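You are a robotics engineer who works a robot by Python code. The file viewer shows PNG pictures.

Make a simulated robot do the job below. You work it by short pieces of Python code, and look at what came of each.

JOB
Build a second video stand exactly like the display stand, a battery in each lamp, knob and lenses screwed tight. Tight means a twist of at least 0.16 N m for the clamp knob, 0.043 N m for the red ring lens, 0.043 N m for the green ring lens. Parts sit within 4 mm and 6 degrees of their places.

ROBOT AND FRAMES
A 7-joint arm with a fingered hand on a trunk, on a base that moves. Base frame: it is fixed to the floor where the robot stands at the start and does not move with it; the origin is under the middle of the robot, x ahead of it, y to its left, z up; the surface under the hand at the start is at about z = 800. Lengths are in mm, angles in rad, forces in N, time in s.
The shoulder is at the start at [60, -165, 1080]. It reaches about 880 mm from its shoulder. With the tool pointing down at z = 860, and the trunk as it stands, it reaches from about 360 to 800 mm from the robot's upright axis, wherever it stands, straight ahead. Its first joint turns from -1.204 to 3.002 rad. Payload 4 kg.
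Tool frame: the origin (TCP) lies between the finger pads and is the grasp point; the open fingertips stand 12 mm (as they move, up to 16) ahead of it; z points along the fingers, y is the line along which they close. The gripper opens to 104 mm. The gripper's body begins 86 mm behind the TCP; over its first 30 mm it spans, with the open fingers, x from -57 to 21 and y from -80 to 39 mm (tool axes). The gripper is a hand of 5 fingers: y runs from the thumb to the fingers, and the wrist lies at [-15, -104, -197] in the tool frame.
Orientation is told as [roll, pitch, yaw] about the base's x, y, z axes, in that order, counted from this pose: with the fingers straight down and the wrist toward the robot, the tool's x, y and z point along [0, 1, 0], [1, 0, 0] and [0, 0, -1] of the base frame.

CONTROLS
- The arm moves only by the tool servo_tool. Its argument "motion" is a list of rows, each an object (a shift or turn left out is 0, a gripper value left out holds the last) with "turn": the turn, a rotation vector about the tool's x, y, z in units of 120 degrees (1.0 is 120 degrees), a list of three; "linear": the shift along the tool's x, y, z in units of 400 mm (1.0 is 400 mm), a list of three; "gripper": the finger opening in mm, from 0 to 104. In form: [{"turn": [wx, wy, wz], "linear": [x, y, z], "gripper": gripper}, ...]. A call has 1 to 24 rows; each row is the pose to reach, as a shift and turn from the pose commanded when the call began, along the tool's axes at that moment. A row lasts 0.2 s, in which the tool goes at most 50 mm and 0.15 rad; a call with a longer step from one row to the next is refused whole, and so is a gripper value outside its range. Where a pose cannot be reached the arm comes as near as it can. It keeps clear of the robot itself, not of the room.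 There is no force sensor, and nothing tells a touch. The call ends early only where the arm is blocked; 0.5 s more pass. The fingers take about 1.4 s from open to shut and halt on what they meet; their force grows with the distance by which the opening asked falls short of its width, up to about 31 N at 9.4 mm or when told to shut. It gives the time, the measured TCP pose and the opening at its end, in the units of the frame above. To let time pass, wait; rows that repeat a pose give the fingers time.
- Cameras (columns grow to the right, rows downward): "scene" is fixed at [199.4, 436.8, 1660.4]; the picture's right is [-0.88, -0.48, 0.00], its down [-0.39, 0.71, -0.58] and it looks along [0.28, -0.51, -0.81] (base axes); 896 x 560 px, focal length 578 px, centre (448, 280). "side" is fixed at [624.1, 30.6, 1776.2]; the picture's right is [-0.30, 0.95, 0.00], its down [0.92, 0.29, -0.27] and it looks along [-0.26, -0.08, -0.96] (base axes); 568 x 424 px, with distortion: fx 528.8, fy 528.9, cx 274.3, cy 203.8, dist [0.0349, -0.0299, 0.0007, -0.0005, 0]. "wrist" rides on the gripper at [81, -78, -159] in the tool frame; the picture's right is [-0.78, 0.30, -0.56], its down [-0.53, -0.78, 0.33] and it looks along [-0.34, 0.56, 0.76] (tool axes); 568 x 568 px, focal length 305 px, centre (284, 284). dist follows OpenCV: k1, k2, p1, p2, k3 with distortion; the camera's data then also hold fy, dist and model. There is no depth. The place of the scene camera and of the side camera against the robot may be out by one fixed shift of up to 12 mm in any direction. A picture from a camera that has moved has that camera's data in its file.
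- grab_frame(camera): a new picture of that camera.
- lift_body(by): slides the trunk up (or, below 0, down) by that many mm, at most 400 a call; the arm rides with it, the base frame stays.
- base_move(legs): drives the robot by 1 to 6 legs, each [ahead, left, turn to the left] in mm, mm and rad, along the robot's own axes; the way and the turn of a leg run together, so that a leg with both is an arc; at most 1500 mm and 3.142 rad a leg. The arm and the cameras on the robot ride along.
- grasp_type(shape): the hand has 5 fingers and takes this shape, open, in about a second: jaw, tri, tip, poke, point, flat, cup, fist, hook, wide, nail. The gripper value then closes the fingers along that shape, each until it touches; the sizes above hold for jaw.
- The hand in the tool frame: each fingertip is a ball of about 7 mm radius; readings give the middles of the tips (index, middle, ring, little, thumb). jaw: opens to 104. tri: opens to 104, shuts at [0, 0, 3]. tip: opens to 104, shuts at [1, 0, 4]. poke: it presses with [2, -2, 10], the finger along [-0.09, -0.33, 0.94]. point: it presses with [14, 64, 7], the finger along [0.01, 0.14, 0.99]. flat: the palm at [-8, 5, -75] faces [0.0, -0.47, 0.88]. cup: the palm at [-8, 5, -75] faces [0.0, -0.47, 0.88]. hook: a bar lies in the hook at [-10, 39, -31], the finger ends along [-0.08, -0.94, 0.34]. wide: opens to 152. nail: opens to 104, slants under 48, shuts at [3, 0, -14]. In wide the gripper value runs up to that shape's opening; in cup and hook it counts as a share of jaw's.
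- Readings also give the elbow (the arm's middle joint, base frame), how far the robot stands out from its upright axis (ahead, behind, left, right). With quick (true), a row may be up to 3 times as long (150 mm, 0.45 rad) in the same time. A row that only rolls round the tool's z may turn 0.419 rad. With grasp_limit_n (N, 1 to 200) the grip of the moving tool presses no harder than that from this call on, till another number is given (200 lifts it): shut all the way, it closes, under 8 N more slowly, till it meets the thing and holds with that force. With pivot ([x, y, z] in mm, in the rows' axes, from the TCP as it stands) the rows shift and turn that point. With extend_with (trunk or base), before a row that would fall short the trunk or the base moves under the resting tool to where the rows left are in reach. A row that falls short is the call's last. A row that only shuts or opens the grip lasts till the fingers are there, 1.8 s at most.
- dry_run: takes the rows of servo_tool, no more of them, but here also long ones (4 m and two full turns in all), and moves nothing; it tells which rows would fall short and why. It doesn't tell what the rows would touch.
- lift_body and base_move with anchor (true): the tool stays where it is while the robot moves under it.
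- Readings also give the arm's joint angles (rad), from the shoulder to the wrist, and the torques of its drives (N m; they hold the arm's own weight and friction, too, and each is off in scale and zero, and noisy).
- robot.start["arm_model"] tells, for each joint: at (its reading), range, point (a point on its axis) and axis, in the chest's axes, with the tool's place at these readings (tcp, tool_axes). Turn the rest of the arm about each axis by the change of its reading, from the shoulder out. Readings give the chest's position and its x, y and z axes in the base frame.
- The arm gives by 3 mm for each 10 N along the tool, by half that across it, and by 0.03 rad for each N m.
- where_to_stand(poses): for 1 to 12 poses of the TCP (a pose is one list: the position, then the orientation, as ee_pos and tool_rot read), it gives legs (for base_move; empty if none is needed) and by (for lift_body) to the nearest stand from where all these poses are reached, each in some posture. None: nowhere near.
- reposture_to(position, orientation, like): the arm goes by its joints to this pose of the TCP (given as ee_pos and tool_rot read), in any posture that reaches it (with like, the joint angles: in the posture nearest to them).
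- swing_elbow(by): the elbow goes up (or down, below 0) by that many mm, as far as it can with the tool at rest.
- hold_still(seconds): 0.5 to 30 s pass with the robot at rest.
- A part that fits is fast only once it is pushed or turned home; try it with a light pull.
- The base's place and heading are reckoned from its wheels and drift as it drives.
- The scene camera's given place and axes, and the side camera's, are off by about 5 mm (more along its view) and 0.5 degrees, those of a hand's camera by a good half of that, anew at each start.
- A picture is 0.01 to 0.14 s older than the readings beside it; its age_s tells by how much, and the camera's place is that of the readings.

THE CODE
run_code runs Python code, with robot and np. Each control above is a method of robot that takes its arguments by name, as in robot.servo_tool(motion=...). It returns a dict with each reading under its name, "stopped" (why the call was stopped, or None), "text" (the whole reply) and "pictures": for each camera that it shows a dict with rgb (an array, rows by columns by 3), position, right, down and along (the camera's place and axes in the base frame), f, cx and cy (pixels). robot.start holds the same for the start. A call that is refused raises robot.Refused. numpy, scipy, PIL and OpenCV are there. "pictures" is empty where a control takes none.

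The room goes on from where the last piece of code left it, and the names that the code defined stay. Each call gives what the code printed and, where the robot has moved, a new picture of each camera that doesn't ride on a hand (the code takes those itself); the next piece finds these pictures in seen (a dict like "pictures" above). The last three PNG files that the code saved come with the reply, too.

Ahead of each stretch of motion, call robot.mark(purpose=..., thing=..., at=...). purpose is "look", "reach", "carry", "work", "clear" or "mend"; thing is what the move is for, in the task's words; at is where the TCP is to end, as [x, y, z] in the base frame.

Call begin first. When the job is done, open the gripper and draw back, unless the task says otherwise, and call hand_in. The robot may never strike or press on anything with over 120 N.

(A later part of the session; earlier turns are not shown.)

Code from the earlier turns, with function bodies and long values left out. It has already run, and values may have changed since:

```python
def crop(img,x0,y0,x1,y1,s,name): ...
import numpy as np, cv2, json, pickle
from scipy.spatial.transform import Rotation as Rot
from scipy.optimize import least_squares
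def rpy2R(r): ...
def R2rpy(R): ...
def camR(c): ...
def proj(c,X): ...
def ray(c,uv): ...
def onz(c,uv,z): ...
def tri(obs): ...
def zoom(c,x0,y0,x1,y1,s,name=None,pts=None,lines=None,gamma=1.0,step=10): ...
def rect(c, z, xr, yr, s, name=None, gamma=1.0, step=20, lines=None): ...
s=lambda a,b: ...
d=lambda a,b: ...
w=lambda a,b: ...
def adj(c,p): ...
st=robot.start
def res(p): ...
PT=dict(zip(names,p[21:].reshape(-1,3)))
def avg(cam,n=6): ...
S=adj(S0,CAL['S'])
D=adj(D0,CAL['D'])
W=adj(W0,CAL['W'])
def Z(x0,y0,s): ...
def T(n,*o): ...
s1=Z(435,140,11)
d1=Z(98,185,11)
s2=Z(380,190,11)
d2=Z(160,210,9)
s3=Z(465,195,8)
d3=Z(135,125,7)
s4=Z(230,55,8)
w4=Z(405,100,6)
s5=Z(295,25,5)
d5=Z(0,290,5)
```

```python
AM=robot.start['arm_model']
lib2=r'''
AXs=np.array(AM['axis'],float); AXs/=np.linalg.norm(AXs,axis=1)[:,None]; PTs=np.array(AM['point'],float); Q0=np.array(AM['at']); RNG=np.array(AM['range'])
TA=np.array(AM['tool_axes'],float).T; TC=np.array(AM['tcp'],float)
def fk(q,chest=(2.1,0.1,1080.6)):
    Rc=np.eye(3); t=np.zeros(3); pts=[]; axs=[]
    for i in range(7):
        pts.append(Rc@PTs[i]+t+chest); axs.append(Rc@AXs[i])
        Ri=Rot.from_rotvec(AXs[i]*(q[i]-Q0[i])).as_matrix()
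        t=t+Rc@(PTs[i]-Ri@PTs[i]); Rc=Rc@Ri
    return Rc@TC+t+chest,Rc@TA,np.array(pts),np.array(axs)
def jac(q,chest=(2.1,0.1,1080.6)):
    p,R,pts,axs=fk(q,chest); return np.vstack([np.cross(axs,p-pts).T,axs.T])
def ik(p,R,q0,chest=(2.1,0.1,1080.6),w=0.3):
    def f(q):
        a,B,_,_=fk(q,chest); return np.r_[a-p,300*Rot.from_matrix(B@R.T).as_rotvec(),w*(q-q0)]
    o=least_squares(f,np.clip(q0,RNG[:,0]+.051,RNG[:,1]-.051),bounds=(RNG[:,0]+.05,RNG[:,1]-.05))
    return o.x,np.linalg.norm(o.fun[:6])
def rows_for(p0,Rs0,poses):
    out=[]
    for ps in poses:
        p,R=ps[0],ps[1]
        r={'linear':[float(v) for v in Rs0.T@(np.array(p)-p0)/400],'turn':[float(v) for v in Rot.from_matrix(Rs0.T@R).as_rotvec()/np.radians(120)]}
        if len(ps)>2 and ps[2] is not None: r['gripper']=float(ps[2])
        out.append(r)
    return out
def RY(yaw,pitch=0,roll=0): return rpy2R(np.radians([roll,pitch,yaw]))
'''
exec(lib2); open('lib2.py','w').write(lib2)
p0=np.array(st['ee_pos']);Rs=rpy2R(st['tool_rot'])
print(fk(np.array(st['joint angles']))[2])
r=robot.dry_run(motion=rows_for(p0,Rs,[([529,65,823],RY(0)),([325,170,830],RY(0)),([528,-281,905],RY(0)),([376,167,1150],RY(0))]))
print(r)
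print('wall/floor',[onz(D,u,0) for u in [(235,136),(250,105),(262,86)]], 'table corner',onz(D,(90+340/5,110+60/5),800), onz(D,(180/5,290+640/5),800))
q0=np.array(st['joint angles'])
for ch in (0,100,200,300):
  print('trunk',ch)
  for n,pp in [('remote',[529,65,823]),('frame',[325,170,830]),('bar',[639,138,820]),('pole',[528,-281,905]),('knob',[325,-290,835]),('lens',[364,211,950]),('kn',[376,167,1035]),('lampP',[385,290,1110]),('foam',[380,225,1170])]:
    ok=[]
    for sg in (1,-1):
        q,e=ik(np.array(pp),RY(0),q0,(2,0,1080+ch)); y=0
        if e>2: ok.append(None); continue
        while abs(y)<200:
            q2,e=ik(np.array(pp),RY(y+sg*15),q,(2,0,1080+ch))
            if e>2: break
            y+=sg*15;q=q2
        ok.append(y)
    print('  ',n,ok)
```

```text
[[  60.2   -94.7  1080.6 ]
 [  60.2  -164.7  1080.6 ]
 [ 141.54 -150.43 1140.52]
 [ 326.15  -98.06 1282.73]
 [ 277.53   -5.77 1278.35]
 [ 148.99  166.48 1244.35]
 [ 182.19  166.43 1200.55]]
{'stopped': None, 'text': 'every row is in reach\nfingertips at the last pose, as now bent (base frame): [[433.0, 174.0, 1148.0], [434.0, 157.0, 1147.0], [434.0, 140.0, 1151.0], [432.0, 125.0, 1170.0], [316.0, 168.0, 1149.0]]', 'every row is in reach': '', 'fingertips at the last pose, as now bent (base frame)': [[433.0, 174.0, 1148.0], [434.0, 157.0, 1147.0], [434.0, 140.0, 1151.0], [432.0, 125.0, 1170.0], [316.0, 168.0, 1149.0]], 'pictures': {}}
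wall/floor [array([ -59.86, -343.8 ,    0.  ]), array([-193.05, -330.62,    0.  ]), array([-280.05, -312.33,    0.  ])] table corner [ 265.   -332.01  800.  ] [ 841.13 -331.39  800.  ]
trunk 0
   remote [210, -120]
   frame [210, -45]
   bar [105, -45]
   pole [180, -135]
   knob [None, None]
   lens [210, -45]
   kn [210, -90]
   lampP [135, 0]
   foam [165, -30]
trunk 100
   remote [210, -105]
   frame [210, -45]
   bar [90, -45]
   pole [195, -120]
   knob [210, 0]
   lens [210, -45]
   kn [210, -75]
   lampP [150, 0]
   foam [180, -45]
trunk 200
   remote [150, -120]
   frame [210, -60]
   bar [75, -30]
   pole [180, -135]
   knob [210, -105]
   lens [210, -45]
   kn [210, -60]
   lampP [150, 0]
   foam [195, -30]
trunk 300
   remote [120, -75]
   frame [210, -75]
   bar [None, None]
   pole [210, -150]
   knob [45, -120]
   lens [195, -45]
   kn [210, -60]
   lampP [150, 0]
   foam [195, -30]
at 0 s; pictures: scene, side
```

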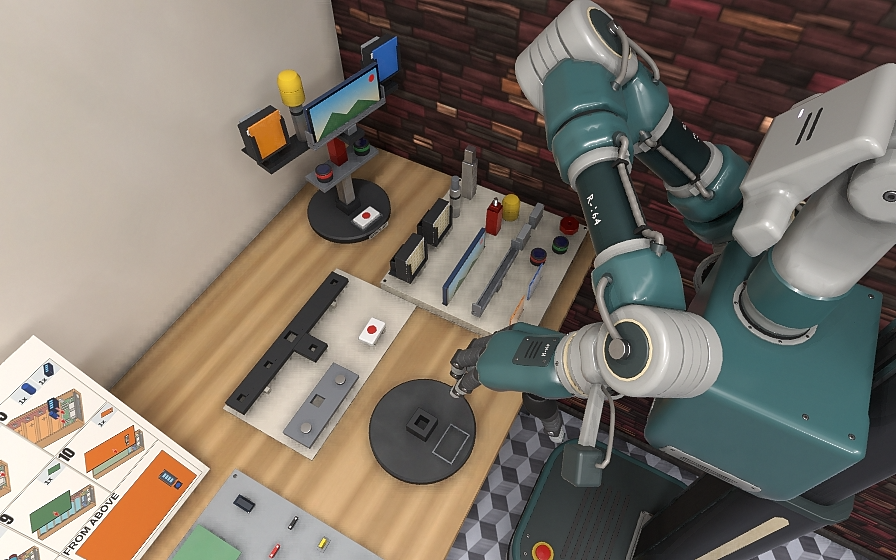

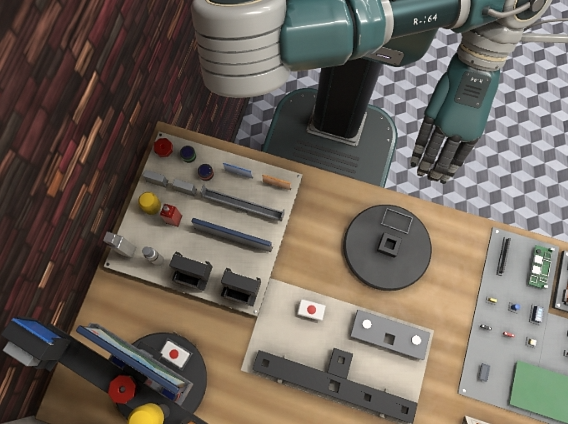

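```python
zoom(D,190,40,300,170,7,'a.png',gamma=.5)
zoom(S,300,0,420,180,5,'b.png',gamma=.7)
zoom(W,150,400,450,568,4,'c.png',gamma=.6)
```

```text
at 0 s; pictures: a.png, b.png, c.png
```

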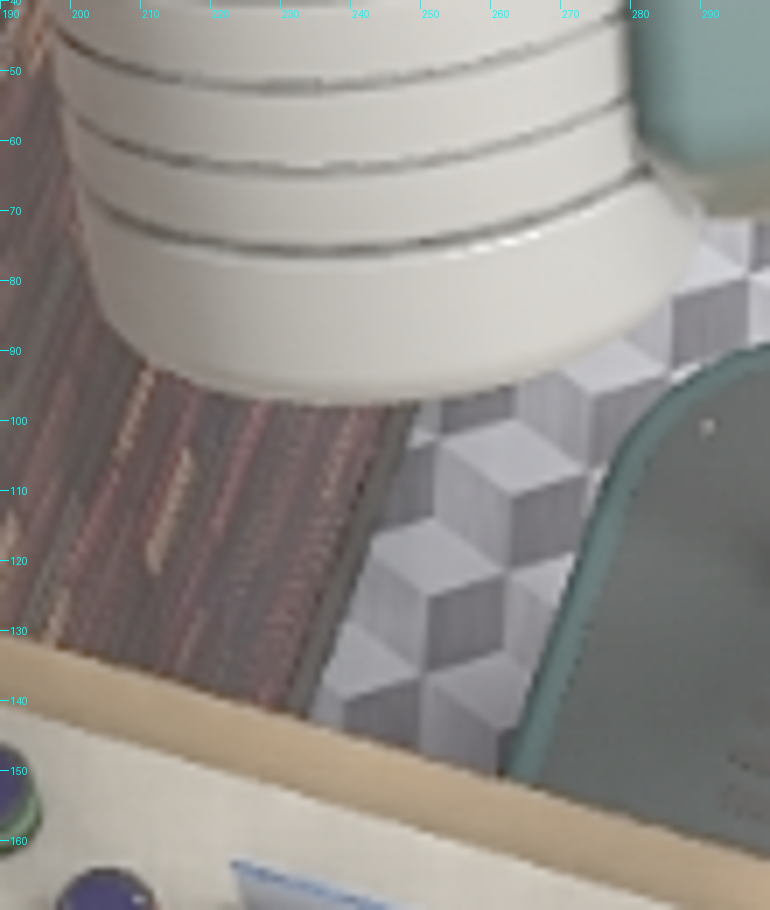

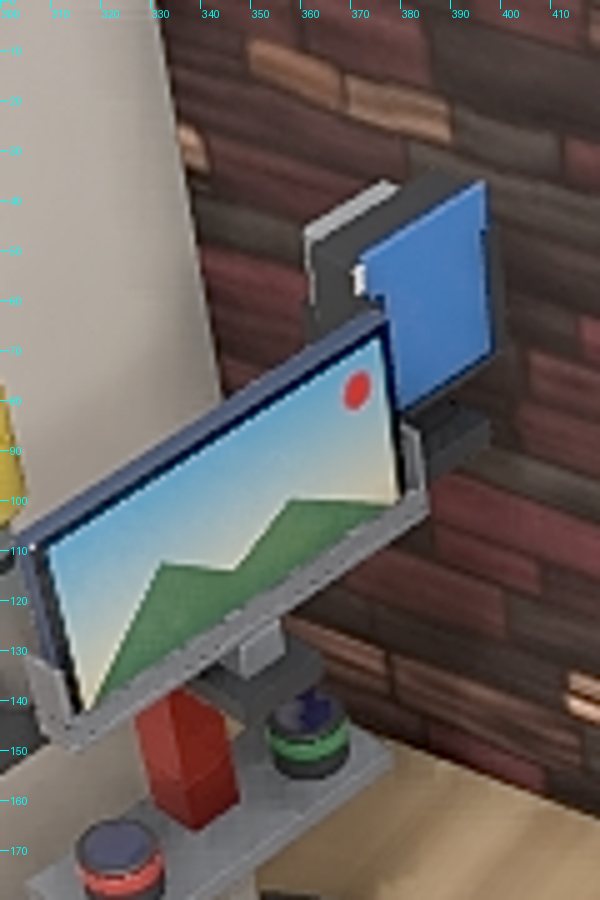

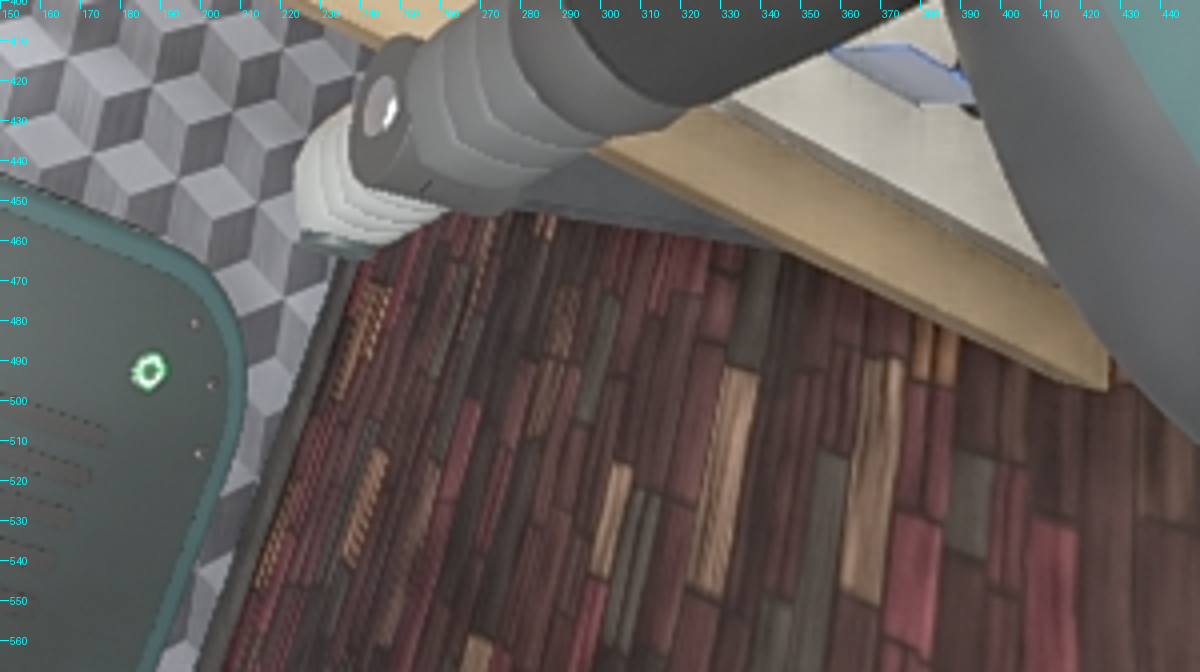

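```python
print([onz(D,u,0) for u in [(190+418/7,40+405/7),(190+308/7,40+715/7)]])
print([onz(W,u,0) for u in [(150+335/4,400+265/4),(150+195/4,400+665/4)]])
a=ray(S,(300+157/5,0));a2=ray(S,(300+220/5,395/5)); b=ray(W,w4(978,668)); b2=ray(W,w4(250,965))
for u,v in((a,b),(a2,b2)):
    t=np.linalg.solve(np.array([u[:2],-v[:2]]).T,(W['position']-S['position'])[:2]); print(S['position']+t[0]*u)
# elbow range at the knob and pole
for ch in (0,100,200):
 for n,pp in [('knob',[325,-290,835]),('pole',[528,-281,905])]:
  for yaw in (0,-20):
    seenE=set()
    for k in range(25):
        qi=RNG[:,0]+(RNG[:,1]-RNG[:,0])*np.random.rand(7)*1; qi=0.5*qi+0.5*q0
        q,e=ik(np.array(pp),RY(yaw),qi,(2,0,1080+ch),w=.05)
        if e<1: seenE.add((tuple(np.round(fk(q,(2,0,1080+ch))[2][3],-1)),tuple(np.round(q,1))))
    print(ch,n,yaw); 
    for e in sorted(seenE,key=lambda e:e[0][1])[::5]: print('    ',np.array(e[0]),np.array(e[1]))
```

```text
[array([-220.22, -340.7 ,    0.  ]), array([ -36.14, -339.57,    0.  ])]
[array([ 226.69, -339.14,    0.  ]), array([ -64.69, -339.27,    0.  ])]
[ 850.36 -353.79 1094.1 ]
[ 854.07 -357.17  927.67]
0 knob 0
0 knob -20
0 pole 0
     [ 170. -490. 1100.] [ 1.7  1.3 -1.7  2.   1.2 -1.1  0.8]
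     [ 170. -490. 1080.] [ 1.6  1.3 -1.5  2.   1.2 -1.1  0.8]
     [ 170. -480. 1040.] [ 1.1  1.3 -1.   2.   1.1 -1.3  0.7]
     [ 170. -480. 1030.] [ 1.   1.2 -0.9  2.   1.1 -1.3  0.7]
     [ 240. -330.  840.] [ 0.6  0.5  0.1  2.   0.6 -1.9  0.2]
0 pole -20
     [ 190. -480. 1050.] [ 1.3  1.2 -1.2  2.   1.  -1.5  1.2]
     [ 190. -480. 1100.] [ 1.7  1.2 -1.7  2.   1.  -1.3  1.2]
     [ 200. -470. 1040.] [ 1.2  1.2 -1.1  2.   0.9 -1.5  1.1]
     [ 210. -430.  930.] [ 0.7  0.9 -0.4  2.   0.7 -1.8  0.9]
100 knob 0
     [  30. -500. 1190.] [ 1.1  1.7 -1.8  2.5  0.3 -0.8  1.3]
     [  40. -500. 1210.] [ 0.7  1.7 -1.5  2.5  0.3 -0.7  1.4]
     [  20. -500. 1180.] [ 1.4  1.8 -2.1  2.5  0.3 -0.8  1.2]
     [ -70. -310.  900.] [-0.5  0.4  0.5  2.5  0.6 -1.4  0.1]
100 knob -20
100 pole 0
     [ 170. -490. 1150.] [ 1.3  1.3 -1.5  2.   0.9 -1.   0.9]
     [ 170. -490. 1160.] [ 1.5  1.3 -1.7  2.   0.9 -0.9  0.9]
     [ 180. -480. 1180.] [ 1.6  1.3 -1.9  2.   0.9 -0.9  1. ]
     [ 160. -470. 1080.] [ 0.7  1.2 -0.7  2.   0.9 -1.2  0.7]
     [ 180. -310.  900.] [ 0.3  0.4  0.1  2.   0.5 -1.7  0.1]
100 pole -20
     [ 190. -480. 1150.] [ 1.4  1.2 -1.6  2.   0.8 -1.2  1.3]
     [ 200. -480. 1160.] [ 1.4  1.2 -1.7  2.   0.8 -1.2  1.4]
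     [ 210. -470. 1210.] [ 1.8  1.2 -2.1  2.   0.8 -1.1  1.5]
     [ 180. -470. 1080.] [ 0.8  1.1 -0.9  2.   0.7 -1.4  1.2]
     [ 220. -160.  880.] [ 0.4 -0.   0.3  2.  -0.2 -1.8 -0.1]
200 knob 0
     [  90. -500. 1250.] [ 1.   1.5 -2.   2.2 -0.1 -0.7  1.7]
     [  80. -500. 1250.] [ 0.6  1.5 -1.6  2.2 -0.1 -0.7  1.7]
     [  80. -500. 1240.] [ 0.3  1.5 -1.3  2.2 -0.1 -0.7  1.6]
     [ -90. -390. 1070.] [-0.7  0.7  0.2  2.2  0.4 -0.9  0.4]
200 knob -20
     [  80. -500. 1210.] [ 0.2  1.4 -1.2  2.3 -0.  -1.1  1.8]
     [ 130. -500. 1240.] [ 1.2  1.4 -2.2  2.3 -0.1 -1.1  2. ]
     [  80. -500. 1210.] [ 0.1  1.4 -1.1  2.3 -0.  -1.1  1.8]
     [ -60. -410. 1080.] [-0.6  0.8 -0.   2.3  0.1 -1.1  1. ]
     [ -50. -110.  960.] [-0.4 -0.2  0.5  2.3  0.1 -1.2 -0.2]
200 pole 0
     [ 180. -480. 1210.] [ 1.   1.2 -1.4  1.9  0.7 -0.8  1. ]
     [ 160. -470. 1160.] [ 0.6  1.1 -0.9  1.9  0.7 -0.9  0.8]
     [ 170. -470. 1180.] [ 0.8  1.2 -1.1  1.9  0.7 -0.9  0.9]
     [ 120. -390. 1030.] [ 0.2  0.7 -0.2  1.9  0.6 -1.2  0.3]
     [ 150. -210.  960.] [ 0.2  0.1  0.3  1.9  0.2 -1.5 -0.3]
200 pole -20
     [ 200. -470. 1210.] [ 1.1  1.1 -1.5  1.9  0.6 -1.1  1.4]
     [ 200. -460. 1190.] [ 1.   1.1 -1.4  1.9  0.6 -1.1  1.4]
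     [ 210. -460. 1230.] [ 1.3  1.1 -1.8  1.9  0.6 -1.   1.5]
     [ 140. -410. 1060.] [ 0.3  0.8 -0.4  1.9  0.4 -1.3  0.9]
at 0 s; pictures: none, as the robot has not moved
```

```python
lib3=r'''
SH=PTs[1].copy(); WR=PTs[5].copy(); WT=TA.T@(WR-TC)
def rv(a,t): return Rot.from_rotvec(np.outer(np.atleast_1d(t),a)).as_matrix()
def dec3(R,a1,a2,a3,sg):
    v=R@a3; c=v@a1
    A=a1@a3-(a1@a2)*(a2@a3); B=a1@np.cross(a2,a3); C=c-(a1@a2)*(a2@a3)
    t2=np.arctan2(B,A)+sg*np.arccos(np.clip(C/np.hypot(A,B),-1,1))
    R2=rv(a2,t2); u=R2@a3
    t1=np.arctan2(np.cross(u,v)@a1,(u*v).sum(1)-(u@a1)*(v@a1))
    R3=np.transpose(rv(a1,t1)@R2,(0,2,1))@R
    e=np.cross(a3,a2); e/=np.linalg.norm(e); f=R3@e
    return np.stack([t1,t2,np.arctan2(np.cross(e,f)@a3,f@e)],1)
_q4=np.linspace(0.4,2.52,200); _w4=rv(AXs[3],_q4-Q0[3])@(WR-PTs[3])+PTs[3]-SH; _d4=np.linalg.norm(_w4,axis=1)
def wrap(a): return (a+np.pi)%(2*np.pi)-np.pi
def allik(p,R,base=(0,0,0),h=0,n=48):
    Rb=Rot.from_euler('z',base[2]).as_matrix(); o=np.array([base[0]+2,base[1],1080.6+h])
    p=Rb.T@(np.array(p)-o); R=Rb.T@R; w=p+R@WT-SH; dd=np.linalg.norm(w)
    if dd<_d4.min() or dd>_d4.max(): return np.zeros((0,7)),np.zeros((0,3)),np.zeros(0)
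    q4=np.interp(dd,_d4[::-1],_q4[::-1]); R4=rv(AXs[3],q4-Q0[3])[0]; w0=R4@(WR-PTs[3])+PTs[3]-SH
    a=np.cross(w0,w); Ra=Rot.from_rotvec(a/np.linalg.norm(a)*np.arctan2(np.linalg.norm(a),w0@w)).as_matrix()
    R3=rv(w/dd,np.linspace(0,2*np.pi,n,endpoint=False))@Ra
    E=(R3@(PTs[3]-SH)+SH)@Rb.T+o
    Rw=np.transpose(R3@R4,(0,2,1))@(R@TA.T)
    qs=[];Es=[]
    A=[dec3(R3,*AXs[:3],s) for s in (1,-1)];B=[dec3(Rw,*AXs[4:],s) for s in (1,-1)]
    for a in A:
        for b in B:
            q=np.c_[a+Q0[:3],np.full(n,q4),b+Q0[4:]]; mid=RNG.mean(1); q=wrap(q-mid)+mid; qs.append(q);Es.append(E)
    q=np.vstack(qs);E=np.vstack(Es); m=np.minimum(q-RNG[:,0],RNG[:,1]-q).min(1); k=m>0
    return q[k],E[k],m[k]
'''
exec(lib3); open('lib3.py','w').write(lib3)
print(_d4.min(),_d4.max(),WT)
print(RY(0,0,-20)[:,2])
POS=[('remote',[529,65,823],RY(0)),('frame',[325,170,827],RY(-4)),('pole',[528,-281,905],RY(0,0,-20)),('poleup',[528,-281,960],RY(0,0,-20)),('pole2',[376,167,915],RY(-4,0,-20)),
('shelf',[535,207,820],RY(0)),('shelf2',[372,167,960],RY(-4)),('rl',[347,-197,835],RY(0)),('gl',[323,-241,835],RY(-30)),('l1a',[364,211,945],RY(60)),('l1b',[364,211,945],RY(-45)),('l2a',[361,123,945],RY(60)),('l2b',[361,123,945],RY(-45)),
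('red',[448,-223,875],RY(0)),('bar',[639,138,820],RY(0)),('bar2',[376,167,1040],RY(-4)),('knob',[325,-290,835],RY(-80)),('kna',[376,167,1035],RY(60)),('knb',[376,167,1035],RY(-60)),
('crad',[388,-108,850],RY(0)),('ph2',[331,170,1130],RY(-4)),('lampA',[529,-62,890],RY(0)),('lampA2',[385,289,1110],RY(-4)),('lampB2',[367,45,1110],RY(-4)),
('bat1',[387,-281,850],RY(-90)),('batA',[402,288,1100],RY(-94)),('batB',[384,44,1100],RY(-94)),('fil',[330,-63,860],RY(0)),('filB',[354,46,1160],RY(-4)),('filA',[372,290,1160],RY(-4)),('mic',[528,-223,890],RY(0)),('foam',[436,-272,855],RY(0,0,-20)),('foam2',[380,225,1150],RY(0,0,-20))]
print(RY(0,0,-20)@WT)
def score(base,h,pos=POS,verbose=False):
    bad=[];ms=[]
    for n,p_,R in pos:
        q,E,m=allik(p_,R,base,h,36)
        k=(E[:,1]>-275)&(E[:,2]>1000)&(q[:,5]<0.3)
        mm=m[k].max() if k.any() else -0.3
        ms.append(mm)
        if mm<0.1: bad.append(n)
        if verbose: print(n,round(mm,2),'elbow y range',(E[:,1].min().round(),E[:,1].max().round()) if len(E) else None, (q[k][m[k].argmax()],E[k][m[k].argmax()].round()) if k.any() else None)
    return np.minimum(ms,0.3).mean(),bad
import time,itertools
t0=time.time();out=[]
for x0,y0,th,h in itertools.product((-120,-60,0),(150,230,310,390),(-0.5,-0.25,0,0.25),(0,100,200)):
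    out.append((*score((x0,y0,th),h),(x0,y0,th,h)))
    if time.time()-t0>100: break
out.sort(key=lambda a:-a[0])
for o in out[:25]: print(o)
print(time.time()-t0,len(out))
```

```text
240.74355240695357 654.9001212516603 [ -15.01 -104.48 -197.24]
[ 0.   -0.34 -0.94]
[-104.48   53.36  190.48]
(np.float64(0.2951028292254482), [], (-120, 230, 0, 100))
(np.float64(0.29171471629431184), [], (-120, 310, 0, 200))
(np.float64(0.291587305924377), [], (-120, 310, 0, 100))
(np.float64(0.291145524194202), [], (-120, 230, 0, 200))
(np.float64(0.2907164164396585), ['batA'], (-120, 310, -0.25, 0))
(np.float64(0.28999055641195143), ['batA'], (-60, 310, -0.5, 100))
(np.float64(0.289351660472122), ['batA'], (-60, 230, -0.25, 100))
(np.float64(0.2871599551565639), [], (-60, 310, -0.25, 100))
(np.float64(0.2863565255663014), [], (-60, 390, -0.25, 0))
(np.float64(0.2858660934124544), ['frame'], (-60, 310, -0.25, 0))
(np.float64(0.2858579330118887), [], (-60, 310, -0.25, 200))
(np.float64(0.28585509032974205), [], (-120, 310, 0, 0))
(np.float64(0.2842616478621425), ['batA'], (-120, 230, 0, 0))
(np.float64(0.2821899875378628), [], (-120, 150, 0.25, 100))
(np.float64(0.28186695865642936), ['batA'], (-60, 230, -0.25, 200))
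(np.float64(0.28074992692876505), ['frame'], (0, 390, -0.5, 0))
(np.float64(0.27972596651332454), ['batA'], (-60, 310, -0.5, 0))
(np.float64(0.2794699287383802), ['frame'], (0, 310, -0.5, 0))
(np.float64(0.2789832459689352), ['batA'], (-120, 230, -0.25, 0))
(np.float64(0.2787995571990077), [], (0, 390, -0.5, 100))
(np.float64(0.27741063505468855), ['bar'], (-120, 310, -0.25, 100))
(np.float64(0.2763426364993385), [], (-120, 150, 0.25, 200))
(np.float64(0.27575090971314165), [], (0, 310, -0.5, 100))
(np.float64(0.2749558695767173), ['ph2', 'batA'], (0, 310, -0.5, 200))
(np.float64(0.2730241493175011), ['bar', 'batA'], (-120, 230, -0.25, 200))
14.482553243637085 144
at 0 s; pictures: none, as the robot has not moved
```

```python
for b,h in [((-100,310,0),130),((-60,340,-0.25),130)]:
    print(b,h); print(score(b,h,verbose=True))
```

```text
w y range (np.float64(2.0), np.float64(259.0)) (array([ 1.26,  0.49, -1.61,  0.94,  1.03, -0.72,  0.72]), array([ 255.,    2., 1116.]))
bar2 0.23 elbow y range (np.float64(-137.0), np.float64(-43.0)) (array([-0.81,  2.28,  0.78,  2.28,  1.13, -1.04,  1.57]), array([ 137., -104., 1361.]))
knob 0.84 elbow y range (np.float64(-190.0), np.float64(128.0)) (array([ 0.64,  1.45, -1.09,  1.53,  0.78, -1.16,  1.77]), array([   2., -190., 1170.]))
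kna 0.49 elbow y range (np.float64(-159.0), np.float64(8.0)) (array([ 1.67,  1.17, -1.62,  2.02,  1.77, -0.96, -0.23]), array([ 112., -159., 1225.]))
knb 0.37 elbow y range (np.float64(-56.0), np.float64(36.0)) (array([ 2.17,  0.57, -2.19,  2.09,  1.46, -1.59,  2.44]), array([ 211.,  -23., 1367.]))
crad 0.75 elbow y range (np.float64(-191.0), np.float64(196.0)) (array([ 0.58,  1.47, -1.01,  1.76,  1.06, -0.58,  0.53]), array([  -3., -191., 1174.]))
ph2 0.16 elbow y range (np.float64(-140.0), np.float64(-58.0)) (array([-0.36,  2.34,  0.64,  2.35,  1.51, -1.  ,  1.45]), array([  60.,  -90., 1435.]))
lampA 1.11 elbow y range (np.float64(-150.0), np.float64(208.0)) (array([ 1.18,  1.11, -1.38,  1.41,  1.17, -0.78,  0.42]), array([ 119., -150., 1150.]))
lampA2 0.4 elbow y range (np.float64(-36.0), np.float64(100.0)) (array([ 1.9 ,  0.62, -1.61,  2.11,  1.23, -1.56,  1.56]), array([ 233.,  -36., 1303.]))
lampB2 0.31 elbow y range (np.float64(-185.0), np.float64(263.0)) (array([-0.12,  2.25,  0.12,  2.2 ,  1.53, -0.73,  1.03]), array([   6., -118., 1422.]))
bat1 0.71 elbow y range (np.float64(-172.0), np.float64(127.0)) (array([ 1.4 ,  1.25, -1.85,  1.31,  0.95, -1.25,  1.89]), array([  82., -172., 1184.]))
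batA 0.27 elbow y range (np.float64(106.0), np.float64(194.0)) (array([ 2.25,  0.06, -2.22,  1.51,  2.09, -1.74,  2.72]), array([ 233.,  142., 1414.]))
batB 0.19 elbow y range (np.float64(-92.0), np.float64(-50.0)) (array([ 2.31,  0.75, -2.28,  1.87,  1.66, -1.82,  2.51]), array([ 161.,  -75., 1376.]))
fil 0.47 elbow y range (np.float64(-195.0), np.float64(241.0)) (array([-0.16,  1.66, -0.42,  2.04,  0.73, -0.52,  1.  ]), array([ -18., -194., 1230.]))
filB 0.33 elbow y range (np.float64(-182.0), np.float64(244.0)) (array([-0.01,  2.18,  0.21,  2.18,  1.68, -0.91,  0.91]), array([ -19., -131., 1408.]))
filA 0.42 elbow y range (np.float64(-33.0), np.float64(75.0)) (array([ 2.44,  0.53, -2.04,  2.09,  1.57, -1.21,  1.57]), array([ 162.,  -10., 1437.]))
mic 0.85 elbow y range (np.float64(-149.0), np.float64(43.0)) (array([ 0.99,  1.05, -0.94,  0.88,  1.48, -0.86, -0.32]), array([ 119., -142., 1121.]))
foam 1.19 elbow y range (np.float64(-184.0), np.float64(94.0)) (array([ 0.44,  1.27, -0.61,  1.32,  0.98, -0.7 ,  0.01]), array([  22., -177., 1117.]))
foam2 0.42 elbow y range (np.float64(-38.0), np.float64(81.0)) (array([ 2.42,  0.52, -2.09,  2.09,  1.49, -1.4 ,  1.33]), array([ 167.,   -9., 1433.]))
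(np.float64(0.28529796190813583), [])
(-60, 340, -0.25) 130
remote 1.05 elbow y range (np.float64(-95.0), np.float64(211.0)) (array([ 1.1 ,  0.7 , -1.42,  1.47,  0.81, -0.84,  0.72]), array([ 145.,  -91., 1089.]))
frame 0.26 elbow y range (np.float64(-124.0), np.float64(270.0)) (array([ 1.5 ,  0.74, -2.22,  2.25,  0.33, -1.13,  1.81]), array([ 156., -110., 1182.]))
pole 0.79 elbow y range (np.float64(-126.0), np.float64(50.0)) (array([ 1.22,  0.83, -1.24,  0.83,  1.21, -0.75, -0.33]), array([ 123., -121., 1134.]))
poleup 0.86 elbow y range (np.float64(-133.0), np.float64(57.0)) (array([ 1.3 ,  0.86, -1.23,  0.89,  1.2 , -0.86, -0.31]), array([ 118., -129., 1156.]))
pole2 0.33 elbow y range (np.float64(-78.0), np.float64(252.0)) (array([ 1.8 ,  0.46, -2.18,  2.18,  0.77, -1.39,  1.64]), array([ 220.,  -42., 1270.]))
shelf 0.84 elbow y range (np.float64(-29.0), np.float64(225.0)) (array([ 1.2 ,  0.44, -1.63,  1.49,  0.67, -0.97,  1.1 ]), array([ 212.,  -29., 1096.]))
shelf2 0.24 elbow y range (np.float64(-128.0), np.float64(258.0)) (array([ 1.89,  0.75, -2.13,  2.28,  0.83, -1.08,  1.6 ]), array([ 145., -109., 1283.]))
rl 0.99 elbow y range (np.float64(-174.0), np.float64(109.0)) (array([ 0.67,  1.33, -1.02,  1.52,  1.48, -0.59, -0.14]), array([ -56., -167., 1141.]))
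gl 0.91 elbow y range (np.float64(-175.0), np.float64(118.0)) (array([ 0.6 ,  1.38, -0.98,  1.6 ,  0.93, -0.67,  0.76]), array([ -71., -168., 1150.]))
l1a 0.46 elbow y range (np.float64(-131.0), np.float64(112.0)) (array([ 1.77,  0.81, -2.03,  2.05,  1.64, -0.59, -0.15]), array([ 135., -122., 1251.]))
l1b 0.35 elbow y range (np.float64(-41.0), np.float64(240.0)) (array([ 1.82,  0.36, -2.05,  2.16,  1.08, -1.58,  2.39]), array([ 239.,  -12., 1282.]))
l2a 0.54 elbow y range (np.float64(-157.0), np.float64(52.0)) (array([ 1.71,  1.03, -1.96,  1.98,  1.86, -0.71, -0.55]), array([  71., -155., 1230.]))
l2b 0.28 elbow y range (np.float64(-109.0), np.float64(260.0)) (array([ 1.85,  0.64, -2.13,  2.23,  0.96, -1.49,  2.22]), array([ 176.,  -86., 1280.]))
red 1.12 elbow y range (np.float64(-160.0), np.float64(72.0)) (array([ 1.03,  1.07, -1.16,  1.15,  1.55, -0.79, -0.29]), array([  39., -154., 1126.]))
bar 0.68 elbow y range (np.float64(17.0), np.float64(220.0)) (array([ 1.22,  0.28, -1.53,  0.91,  0.98, -0.75,  0.6 ]), array([ 243.,   17., 1099.]))
bar2 0.24 elbow y range (np.float64(-128.0), np.float64(-18.0)) (array([ 1.89,  0.83, -1.83,  2.27,  1.08, -1.24,  1.38]), array([ 124., -122., 1284.]))
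knob 0.82 elbow y range (np.float64(-169.0), np.float64(128.0)) (array([ 1.29,  1.23, -1.75,  1.45,  0.8 , -1.12,  1.72]), array([   4., -169., 1171.]))
kna 0.52 elbow y range (np.float64(-144.0), np.float64(1.0)) (array([ 1.75,  0.95, -1.72,  2.  ,  1.86, -0.9 , -0.34]), array([  97., -143., 1246.]))
knb 0.41 elbow y range (np.float64(-55.0), np.float64(97.0)) (array([ 2.16,  0.38, -2.13,  2.1 ,  1.46, -1.52,  2.4 ]), array([ 195.,   -9., 1382.]))
crad 0.81 elbow y range (np.float64(-171.0), np.float64(196.0)) (array([ 1.29,  1.26, -1.71,  1.7 ,  1.16, -0.56,  0.41]), array([  -7., -171., 1173.]))
ph2 0.16 elbow y range (np.float64(-132.0), np.float64(-21.0)) (array([-0.59,  2.37,  0.95,  2.35,  1.49, -1.02,  1.37]), array([  48.,  -89., 1418.]))
lampA 1.16 elbow y range (np.float64(-131.0), np.float64(202.0)) (array([ 1.18,  0.86, -1.32,  1.35,  1.16, -0.84,  0.29]), array([ 110., -126., 1125.]))
lampA2 0.38 elbow y range (np.float64(-33.0), np.float64(172.0)) (array([ 1.94,  0.45, -1.61,  2.13,  1.27, -1.46,  1.54]), array([ 211.,  -31., 1324.]))
lampB2 0.34 elbow y range (np.float64(-167.0), np.float64(-38.0)) (array([-0.54,  2.14,  0.67,  2.17,  1.49, -0.9 ,  0.93]), array([  -3., -133., 1369.]))
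bat1 0.73 elbow y range (np.float64(-150.0), np.float64(126.0)) (array([ 1.31,  1.01, -1.67,  1.23,  0.87, -1.28,  1.77]), array([  72., -150., 1158.]))
batA 0.28 elbow y range (np.float64(117.0), np.float64(249.0)) (array([ 2.31, -0.12, -2.14,  1.55,  2.13, -1.67,  2.67]), array([ 219.,  159., 1429.]))
batB 0.28 elbow y range (np.float64(-72.0), np.float64(11.0)) (array([ 2.27,  0.55, -2.21,  1.86,  1.68, -1.73,  2.45]), array([ 145.,  -51., 1395.]))
fil 0.52 elbow y range (np.float64(-174.0), np.float64(225.0)) (array([ 1.19,  1.4 , -1.65,  1.99,  0.91, -0.62,  0.66]), array([ -55., -173., 1181.]))
filB 0.36 elbow y range (np.float64(-165.0), np.float64(-50.0)) (array([-0.33,  2.2 ,  0.58,  2.15,  1.69, -0.9 ,  0.83]), array([ -29., -115., 1402.]))
filA 0.41 elbow y range (np.float64(-32.0), np.float64(148.0)) (array([ 1.98,  0.45, -1.48,  2.11,  1.38, -1.56,  1.49]), array([ 205.,  -32., 1337.]))
mic 0.72 elbow y range (np.float64(-121.0), np.float64(36.0)) (array([ 1.21,  0.8 , -1.22,  0.75,  1.6 , -0.85, -0.44]), array([ 130., -117., 1130.]))
foam 1.2 elbow y range (np.float64(-161.0), np.float64(93.0)) (array([ 0.99,  1.1 , -1.21,  1.24,  1.07, -0.66, -0.08]), array([  27., -156., 1124.]))
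foam2 0.41 elbow y range (np.float64(-34.0), np.float64(154.0)) (array([ 2.43,  0.37, -2.01,  2.11,  1.51, -1.29,  1.3 ]), array([ 141.,    9., 1451.]))
(np.float64(0.2894062659454761), [])
at 0 s; pictures: none, as the robot has not moved
```

```python
print(score((-115,265,0),130))
robot.mark(purpose='reach',thing='remote',at=[140,445,1176])
r=robot.base_move(legs=[[-115,265,0]]); print(r['text'])
r=robot.lift_body(by=130); print(r['stopped'])
r=robot.grasp_type(shape='tri'); print(r['text'])
last=r
W1=avg('wrist',3); zoom(W1,0,0,568,568,2,'a.png',step=50)
```

```text
(np.float64(0.29254628792415466), [])
time_s: 2.4
ee_pos: [138.8, 440.0, 1047.1]
tool_rot: [0.002, 0.002, 0.008]
opening: 103.6
shape: jaw
fingertips: [[5.7, 57.7, 2.6], [-11.9, 59.5, 3.9], [-27.9, 58.9, 0.3], [-43.5, 57.2, -19.3], [-0.5, -59.5, 2.3]]
joint angles: [2.204, -0.14, -1.314, 2.04, 1.679, -1.805, 2.19]
joint torques: [9.3, 4.06, 6.06, -4.25, -0.68, -0.51, 0.08]
elbow: [212.6, 160.8, 1282.1]
trunk travel left (down, up): [-575.0, 335.0]
robot x, y, heading: [-111.4, 254.0, 0.008]
stands out: [409.0, 240.0, 240.0, 240.0]
chest position: [-113.7, 257.9, 1080.6]
chest axes: [[1.0, 0.008, -0.0015], [-0.008, 1.0, 0.0], [0.0015, 0.0, 1.0]]
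None
time_s: 5.4
ee_pos: [137.9, 440.5, 1176.6]
tool_rot: [0.003, 0.002, 0.008]
opening: 101.9
shape: tri
fingertips: [[8.7, 57.7, 3.9], [-9.8, 59.1, 4.3], [-25.2, -8.2, -49.7], [-36.8, -9.5, -56.3], [0.1, -60.0, 2.1]]
joint angles: [2.204, -0.141, -1.316, 2.04, 1.677, -1.803, 2.192]
joint torques: [9.21, 3.83, 6.07, -4.43, -0.64, -0.5, 0.11]
elbow: [210.6, 164.5, 1410.2]
trunk travel left (down, up): [-705.0, 205.0]
robot x, y, heading: [-111.6, 254.4, 0.008]
stands out: [410.0, 240.0, 240.0, 240.0]
chest position: [-113.3, 257.6, 1210.0]
chest axes: [[1.0, 0.008, -0.0017], [-0.008, 1.0, 0.0002], [0.0017, -0.0002, 1.0]]
at 5 s; pictures: scene, side, a.png
```

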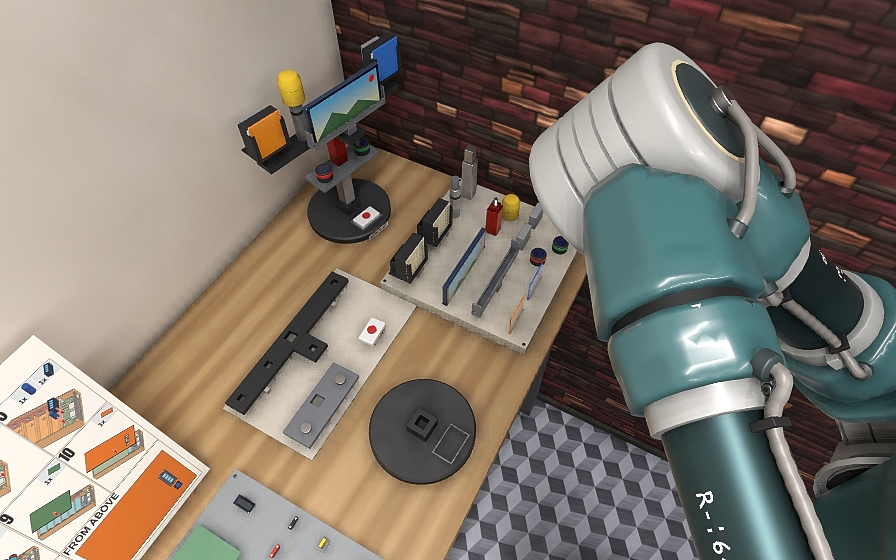

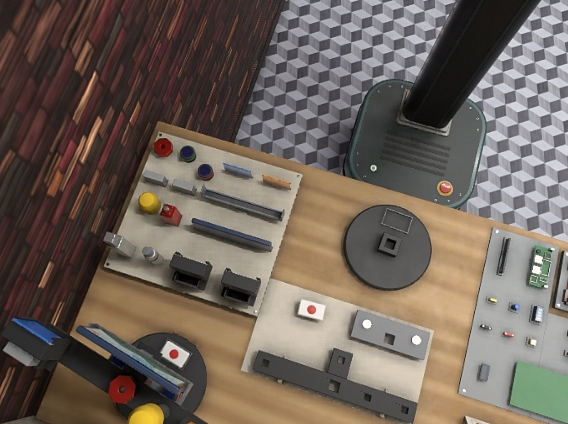

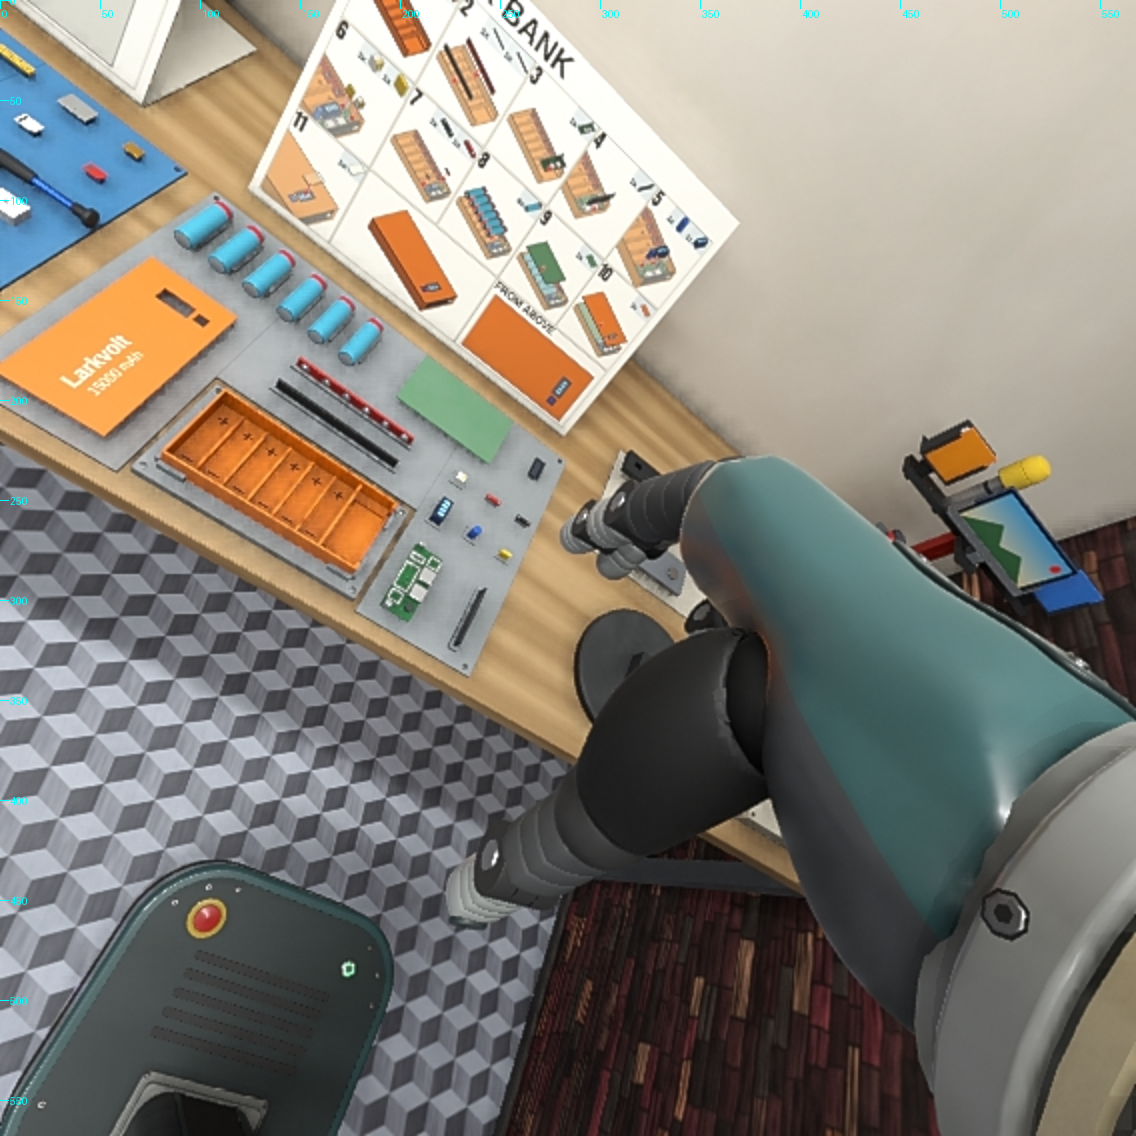

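```python
lib4=r'''
from scipy.spatial.transform import Slerp
LOG=[]
def pose(r=None):
    r=r or last; return np.array(r['ee_pos'],float),rpy2R(r['tool_rot'])
def send(poses,**kw):
    """poses: (p,R,g) in the frame of the tracked commanded pose CMD"""
    global last,CMD
    for i in range(0,len(poses),24):
        ch=poses[i:i+24]
        r=robot.servo_tool(motion=rows_for(CMD[0],CMD[1],ch),**kw); last=r
        CMD=(np.array(ch[-1][0],float),ch[-1][1]); LOG.append((CMD,r['ee_pos'],r['tool_rot'],r['opening'],r['joint angles'],r['joint torques']))
        if r['stopped']:
            print('STOPPED',r['stopped']); print(r['text']); CMD=pose(); raise RuntimeError('stopped')
    return r
def stat(tag=''):
    p_,R=pose(); print(tag,'t',last['time_s'],'pos',p_,'rpy',np.degrees(last['tool_rot']),'| meas-cmd',p_-CMD[0],np.degrees(Rot.from_matrix(R@CMD[1].T).as_rotvec()),'| open',last['opening'],'elbow',last['elbow'])
def path(wps,g=None,v=42,wmax=0.135,rad=35,gspan=(0,1),ease=True,start=None):
    """wps: list of (p,R); rounded corners, eased ends"""
    W_=[start or CMD]+[(np.array(p_,float),R) for p_,R in wps]
    ang=lambda A,B:np.linalg.norm(Rot.from_matrix(A.T@B).as_rotvec())
    L=[max(np.linalg.norm(b[0]-a[0]),ang(a[1],b[1])*v/wmax,1e-3) for a,b in zip(W_,W_[1:])]
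    s=np.r_[0,np.cumsum(L)]; Pw=np.array([w_[0] for w_ in W_]); sl=Slerp(s,Rot.from_matrix(np.array([w_[1] for w_ in W_])))
    lin=lambda u:np.array([np.interp(u,s,Pw[:,k]) for k in range(3)])
    def at(u):
        for i in range(1,len(s)-1):
            rr=min(rad,L[i-1]*.5,L[i]*.5)
            if abs(u-s[i])<rr:
                t=(u-s[i]+rr)/(2*rr); return (1-t)**2*lin(s[i]-rr)+2*t*(1-t)*Pw[i]+t*t*lin(s[i]+rr)
        return lin(u)
    n=1
    while True:
        wts=np.ones(n)
        if ease and n>=3: wts[0]=.55; wts[-1]=.45
        if s[-1]/wts.sum()<=v: break
        n+=1
    us=np.cumsum(wts)/wts.sum()*s[-1]; g0=last['opening']; out=[]
    for u in us:
        u=min(u,s[-1]); gg=None
        if g is not None:
            if callable(g): gg=g(at(u))
            elif u/s[-1]>=gspan[0]: gg=g
        out.append((at(u),sl(u).as_matrix(),gg))
    return out
def go(wps,g=None,limit=None,**kw):
    r=send(path(wps,g,**kw),**({'grasp_limit_n':limit} if limit else {})); stat(); return r
def grip(g,limit=None):
    r=send([(CMD[0],CMD[1],g)],**({'grasp_limit_n':limit} if limit else {})); stat('grip'); print('   tips',r['fingertips']); return r
SHOTS=[]
def shot(cam='wrist',n=3):
    c=avg(cam,n); c['cam']=cam; c['tool']=pose(); c['tips']=np.array(last['fingertips']); c['id']=len(SHOTS); SHOTS.append(c); return c
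'''
exec(lib4); open('lib4.py','w').write(lib4)
CMD=pose()
W1['cam']='wrist';W1['tool']=pose();W1['tips']=np.array(last['fingertips'])
S0=avg('scene');D0=avg('side')
robot.mark(purpose='reach',thing='remote',at=[529,65,826])
go([([350,235,985],RY(0))],g=52)
W2=shot()
go([([529,65,862],RY(0))])
W3=shot()
print(last['text'])
zoom(W2,0,0,568,568,2,'a.png',step=50);zoom(W3,0,0,568,568,2,'b.png',step=50)
```

```text
t 7.9 pos [351.7 231.7 983.9] rpy [-0.06  0.17  0.17] | meas-cmd [ 1.7 -3.3 -1.1] [-0.06  0.17  0.17] | open 51.4 elbow [225.5, -79.2, 1293.6]
 t 10.6 pos [529.6  66.9 863.1] rpy [-0.06  0.    0.17] | meas-cmd [0.6 1.9 1.1] [-0.06 -0.    0.17] | open 51.4 elbow [208.2, -123.6, 1222.2]
time_s: 10.6
ee_pos: [529.6, 66.9, 863.1]
tool_rot: [-0.001, 0.0, 0.003]
opening: 51.4
shape: tri
fingertips: [[9.1, 32.9, 4.7], [-9.1, 33.2, 4.0], [-25.5, -7.3, -54.9], [-36.5, -8.2, -62.4], [0.6, -34.2, 2.6]]
joint angles: [1.644, 0.752, -2.142, 1.548, 0.923, -0.689, 1.251]
joint torques: [16.64, -1.17, 7.84, -1.72, -0.52, 0.1, 0.21]
elbow: [208.2, -123.6, 1222.2]
joints allow a turn about the tool's z of: [2.269, -0.349]
trunk travel left (down, up): [-705.0, 205.0]
robot x, y, heading: [-111.6, 254.5, 0.008]
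stands out: [710.0, 240.0, 240.0, 468.0]
chest position: [-110.4, 254.2, 1211.7]
chest axes: [[1.0, 0.008, -0.003], [-0.008, 1.0, 0.0028], [0.003, -0.0028, 1.0]]
at 11 s; pictures: scene, side, a.png, b.png
```

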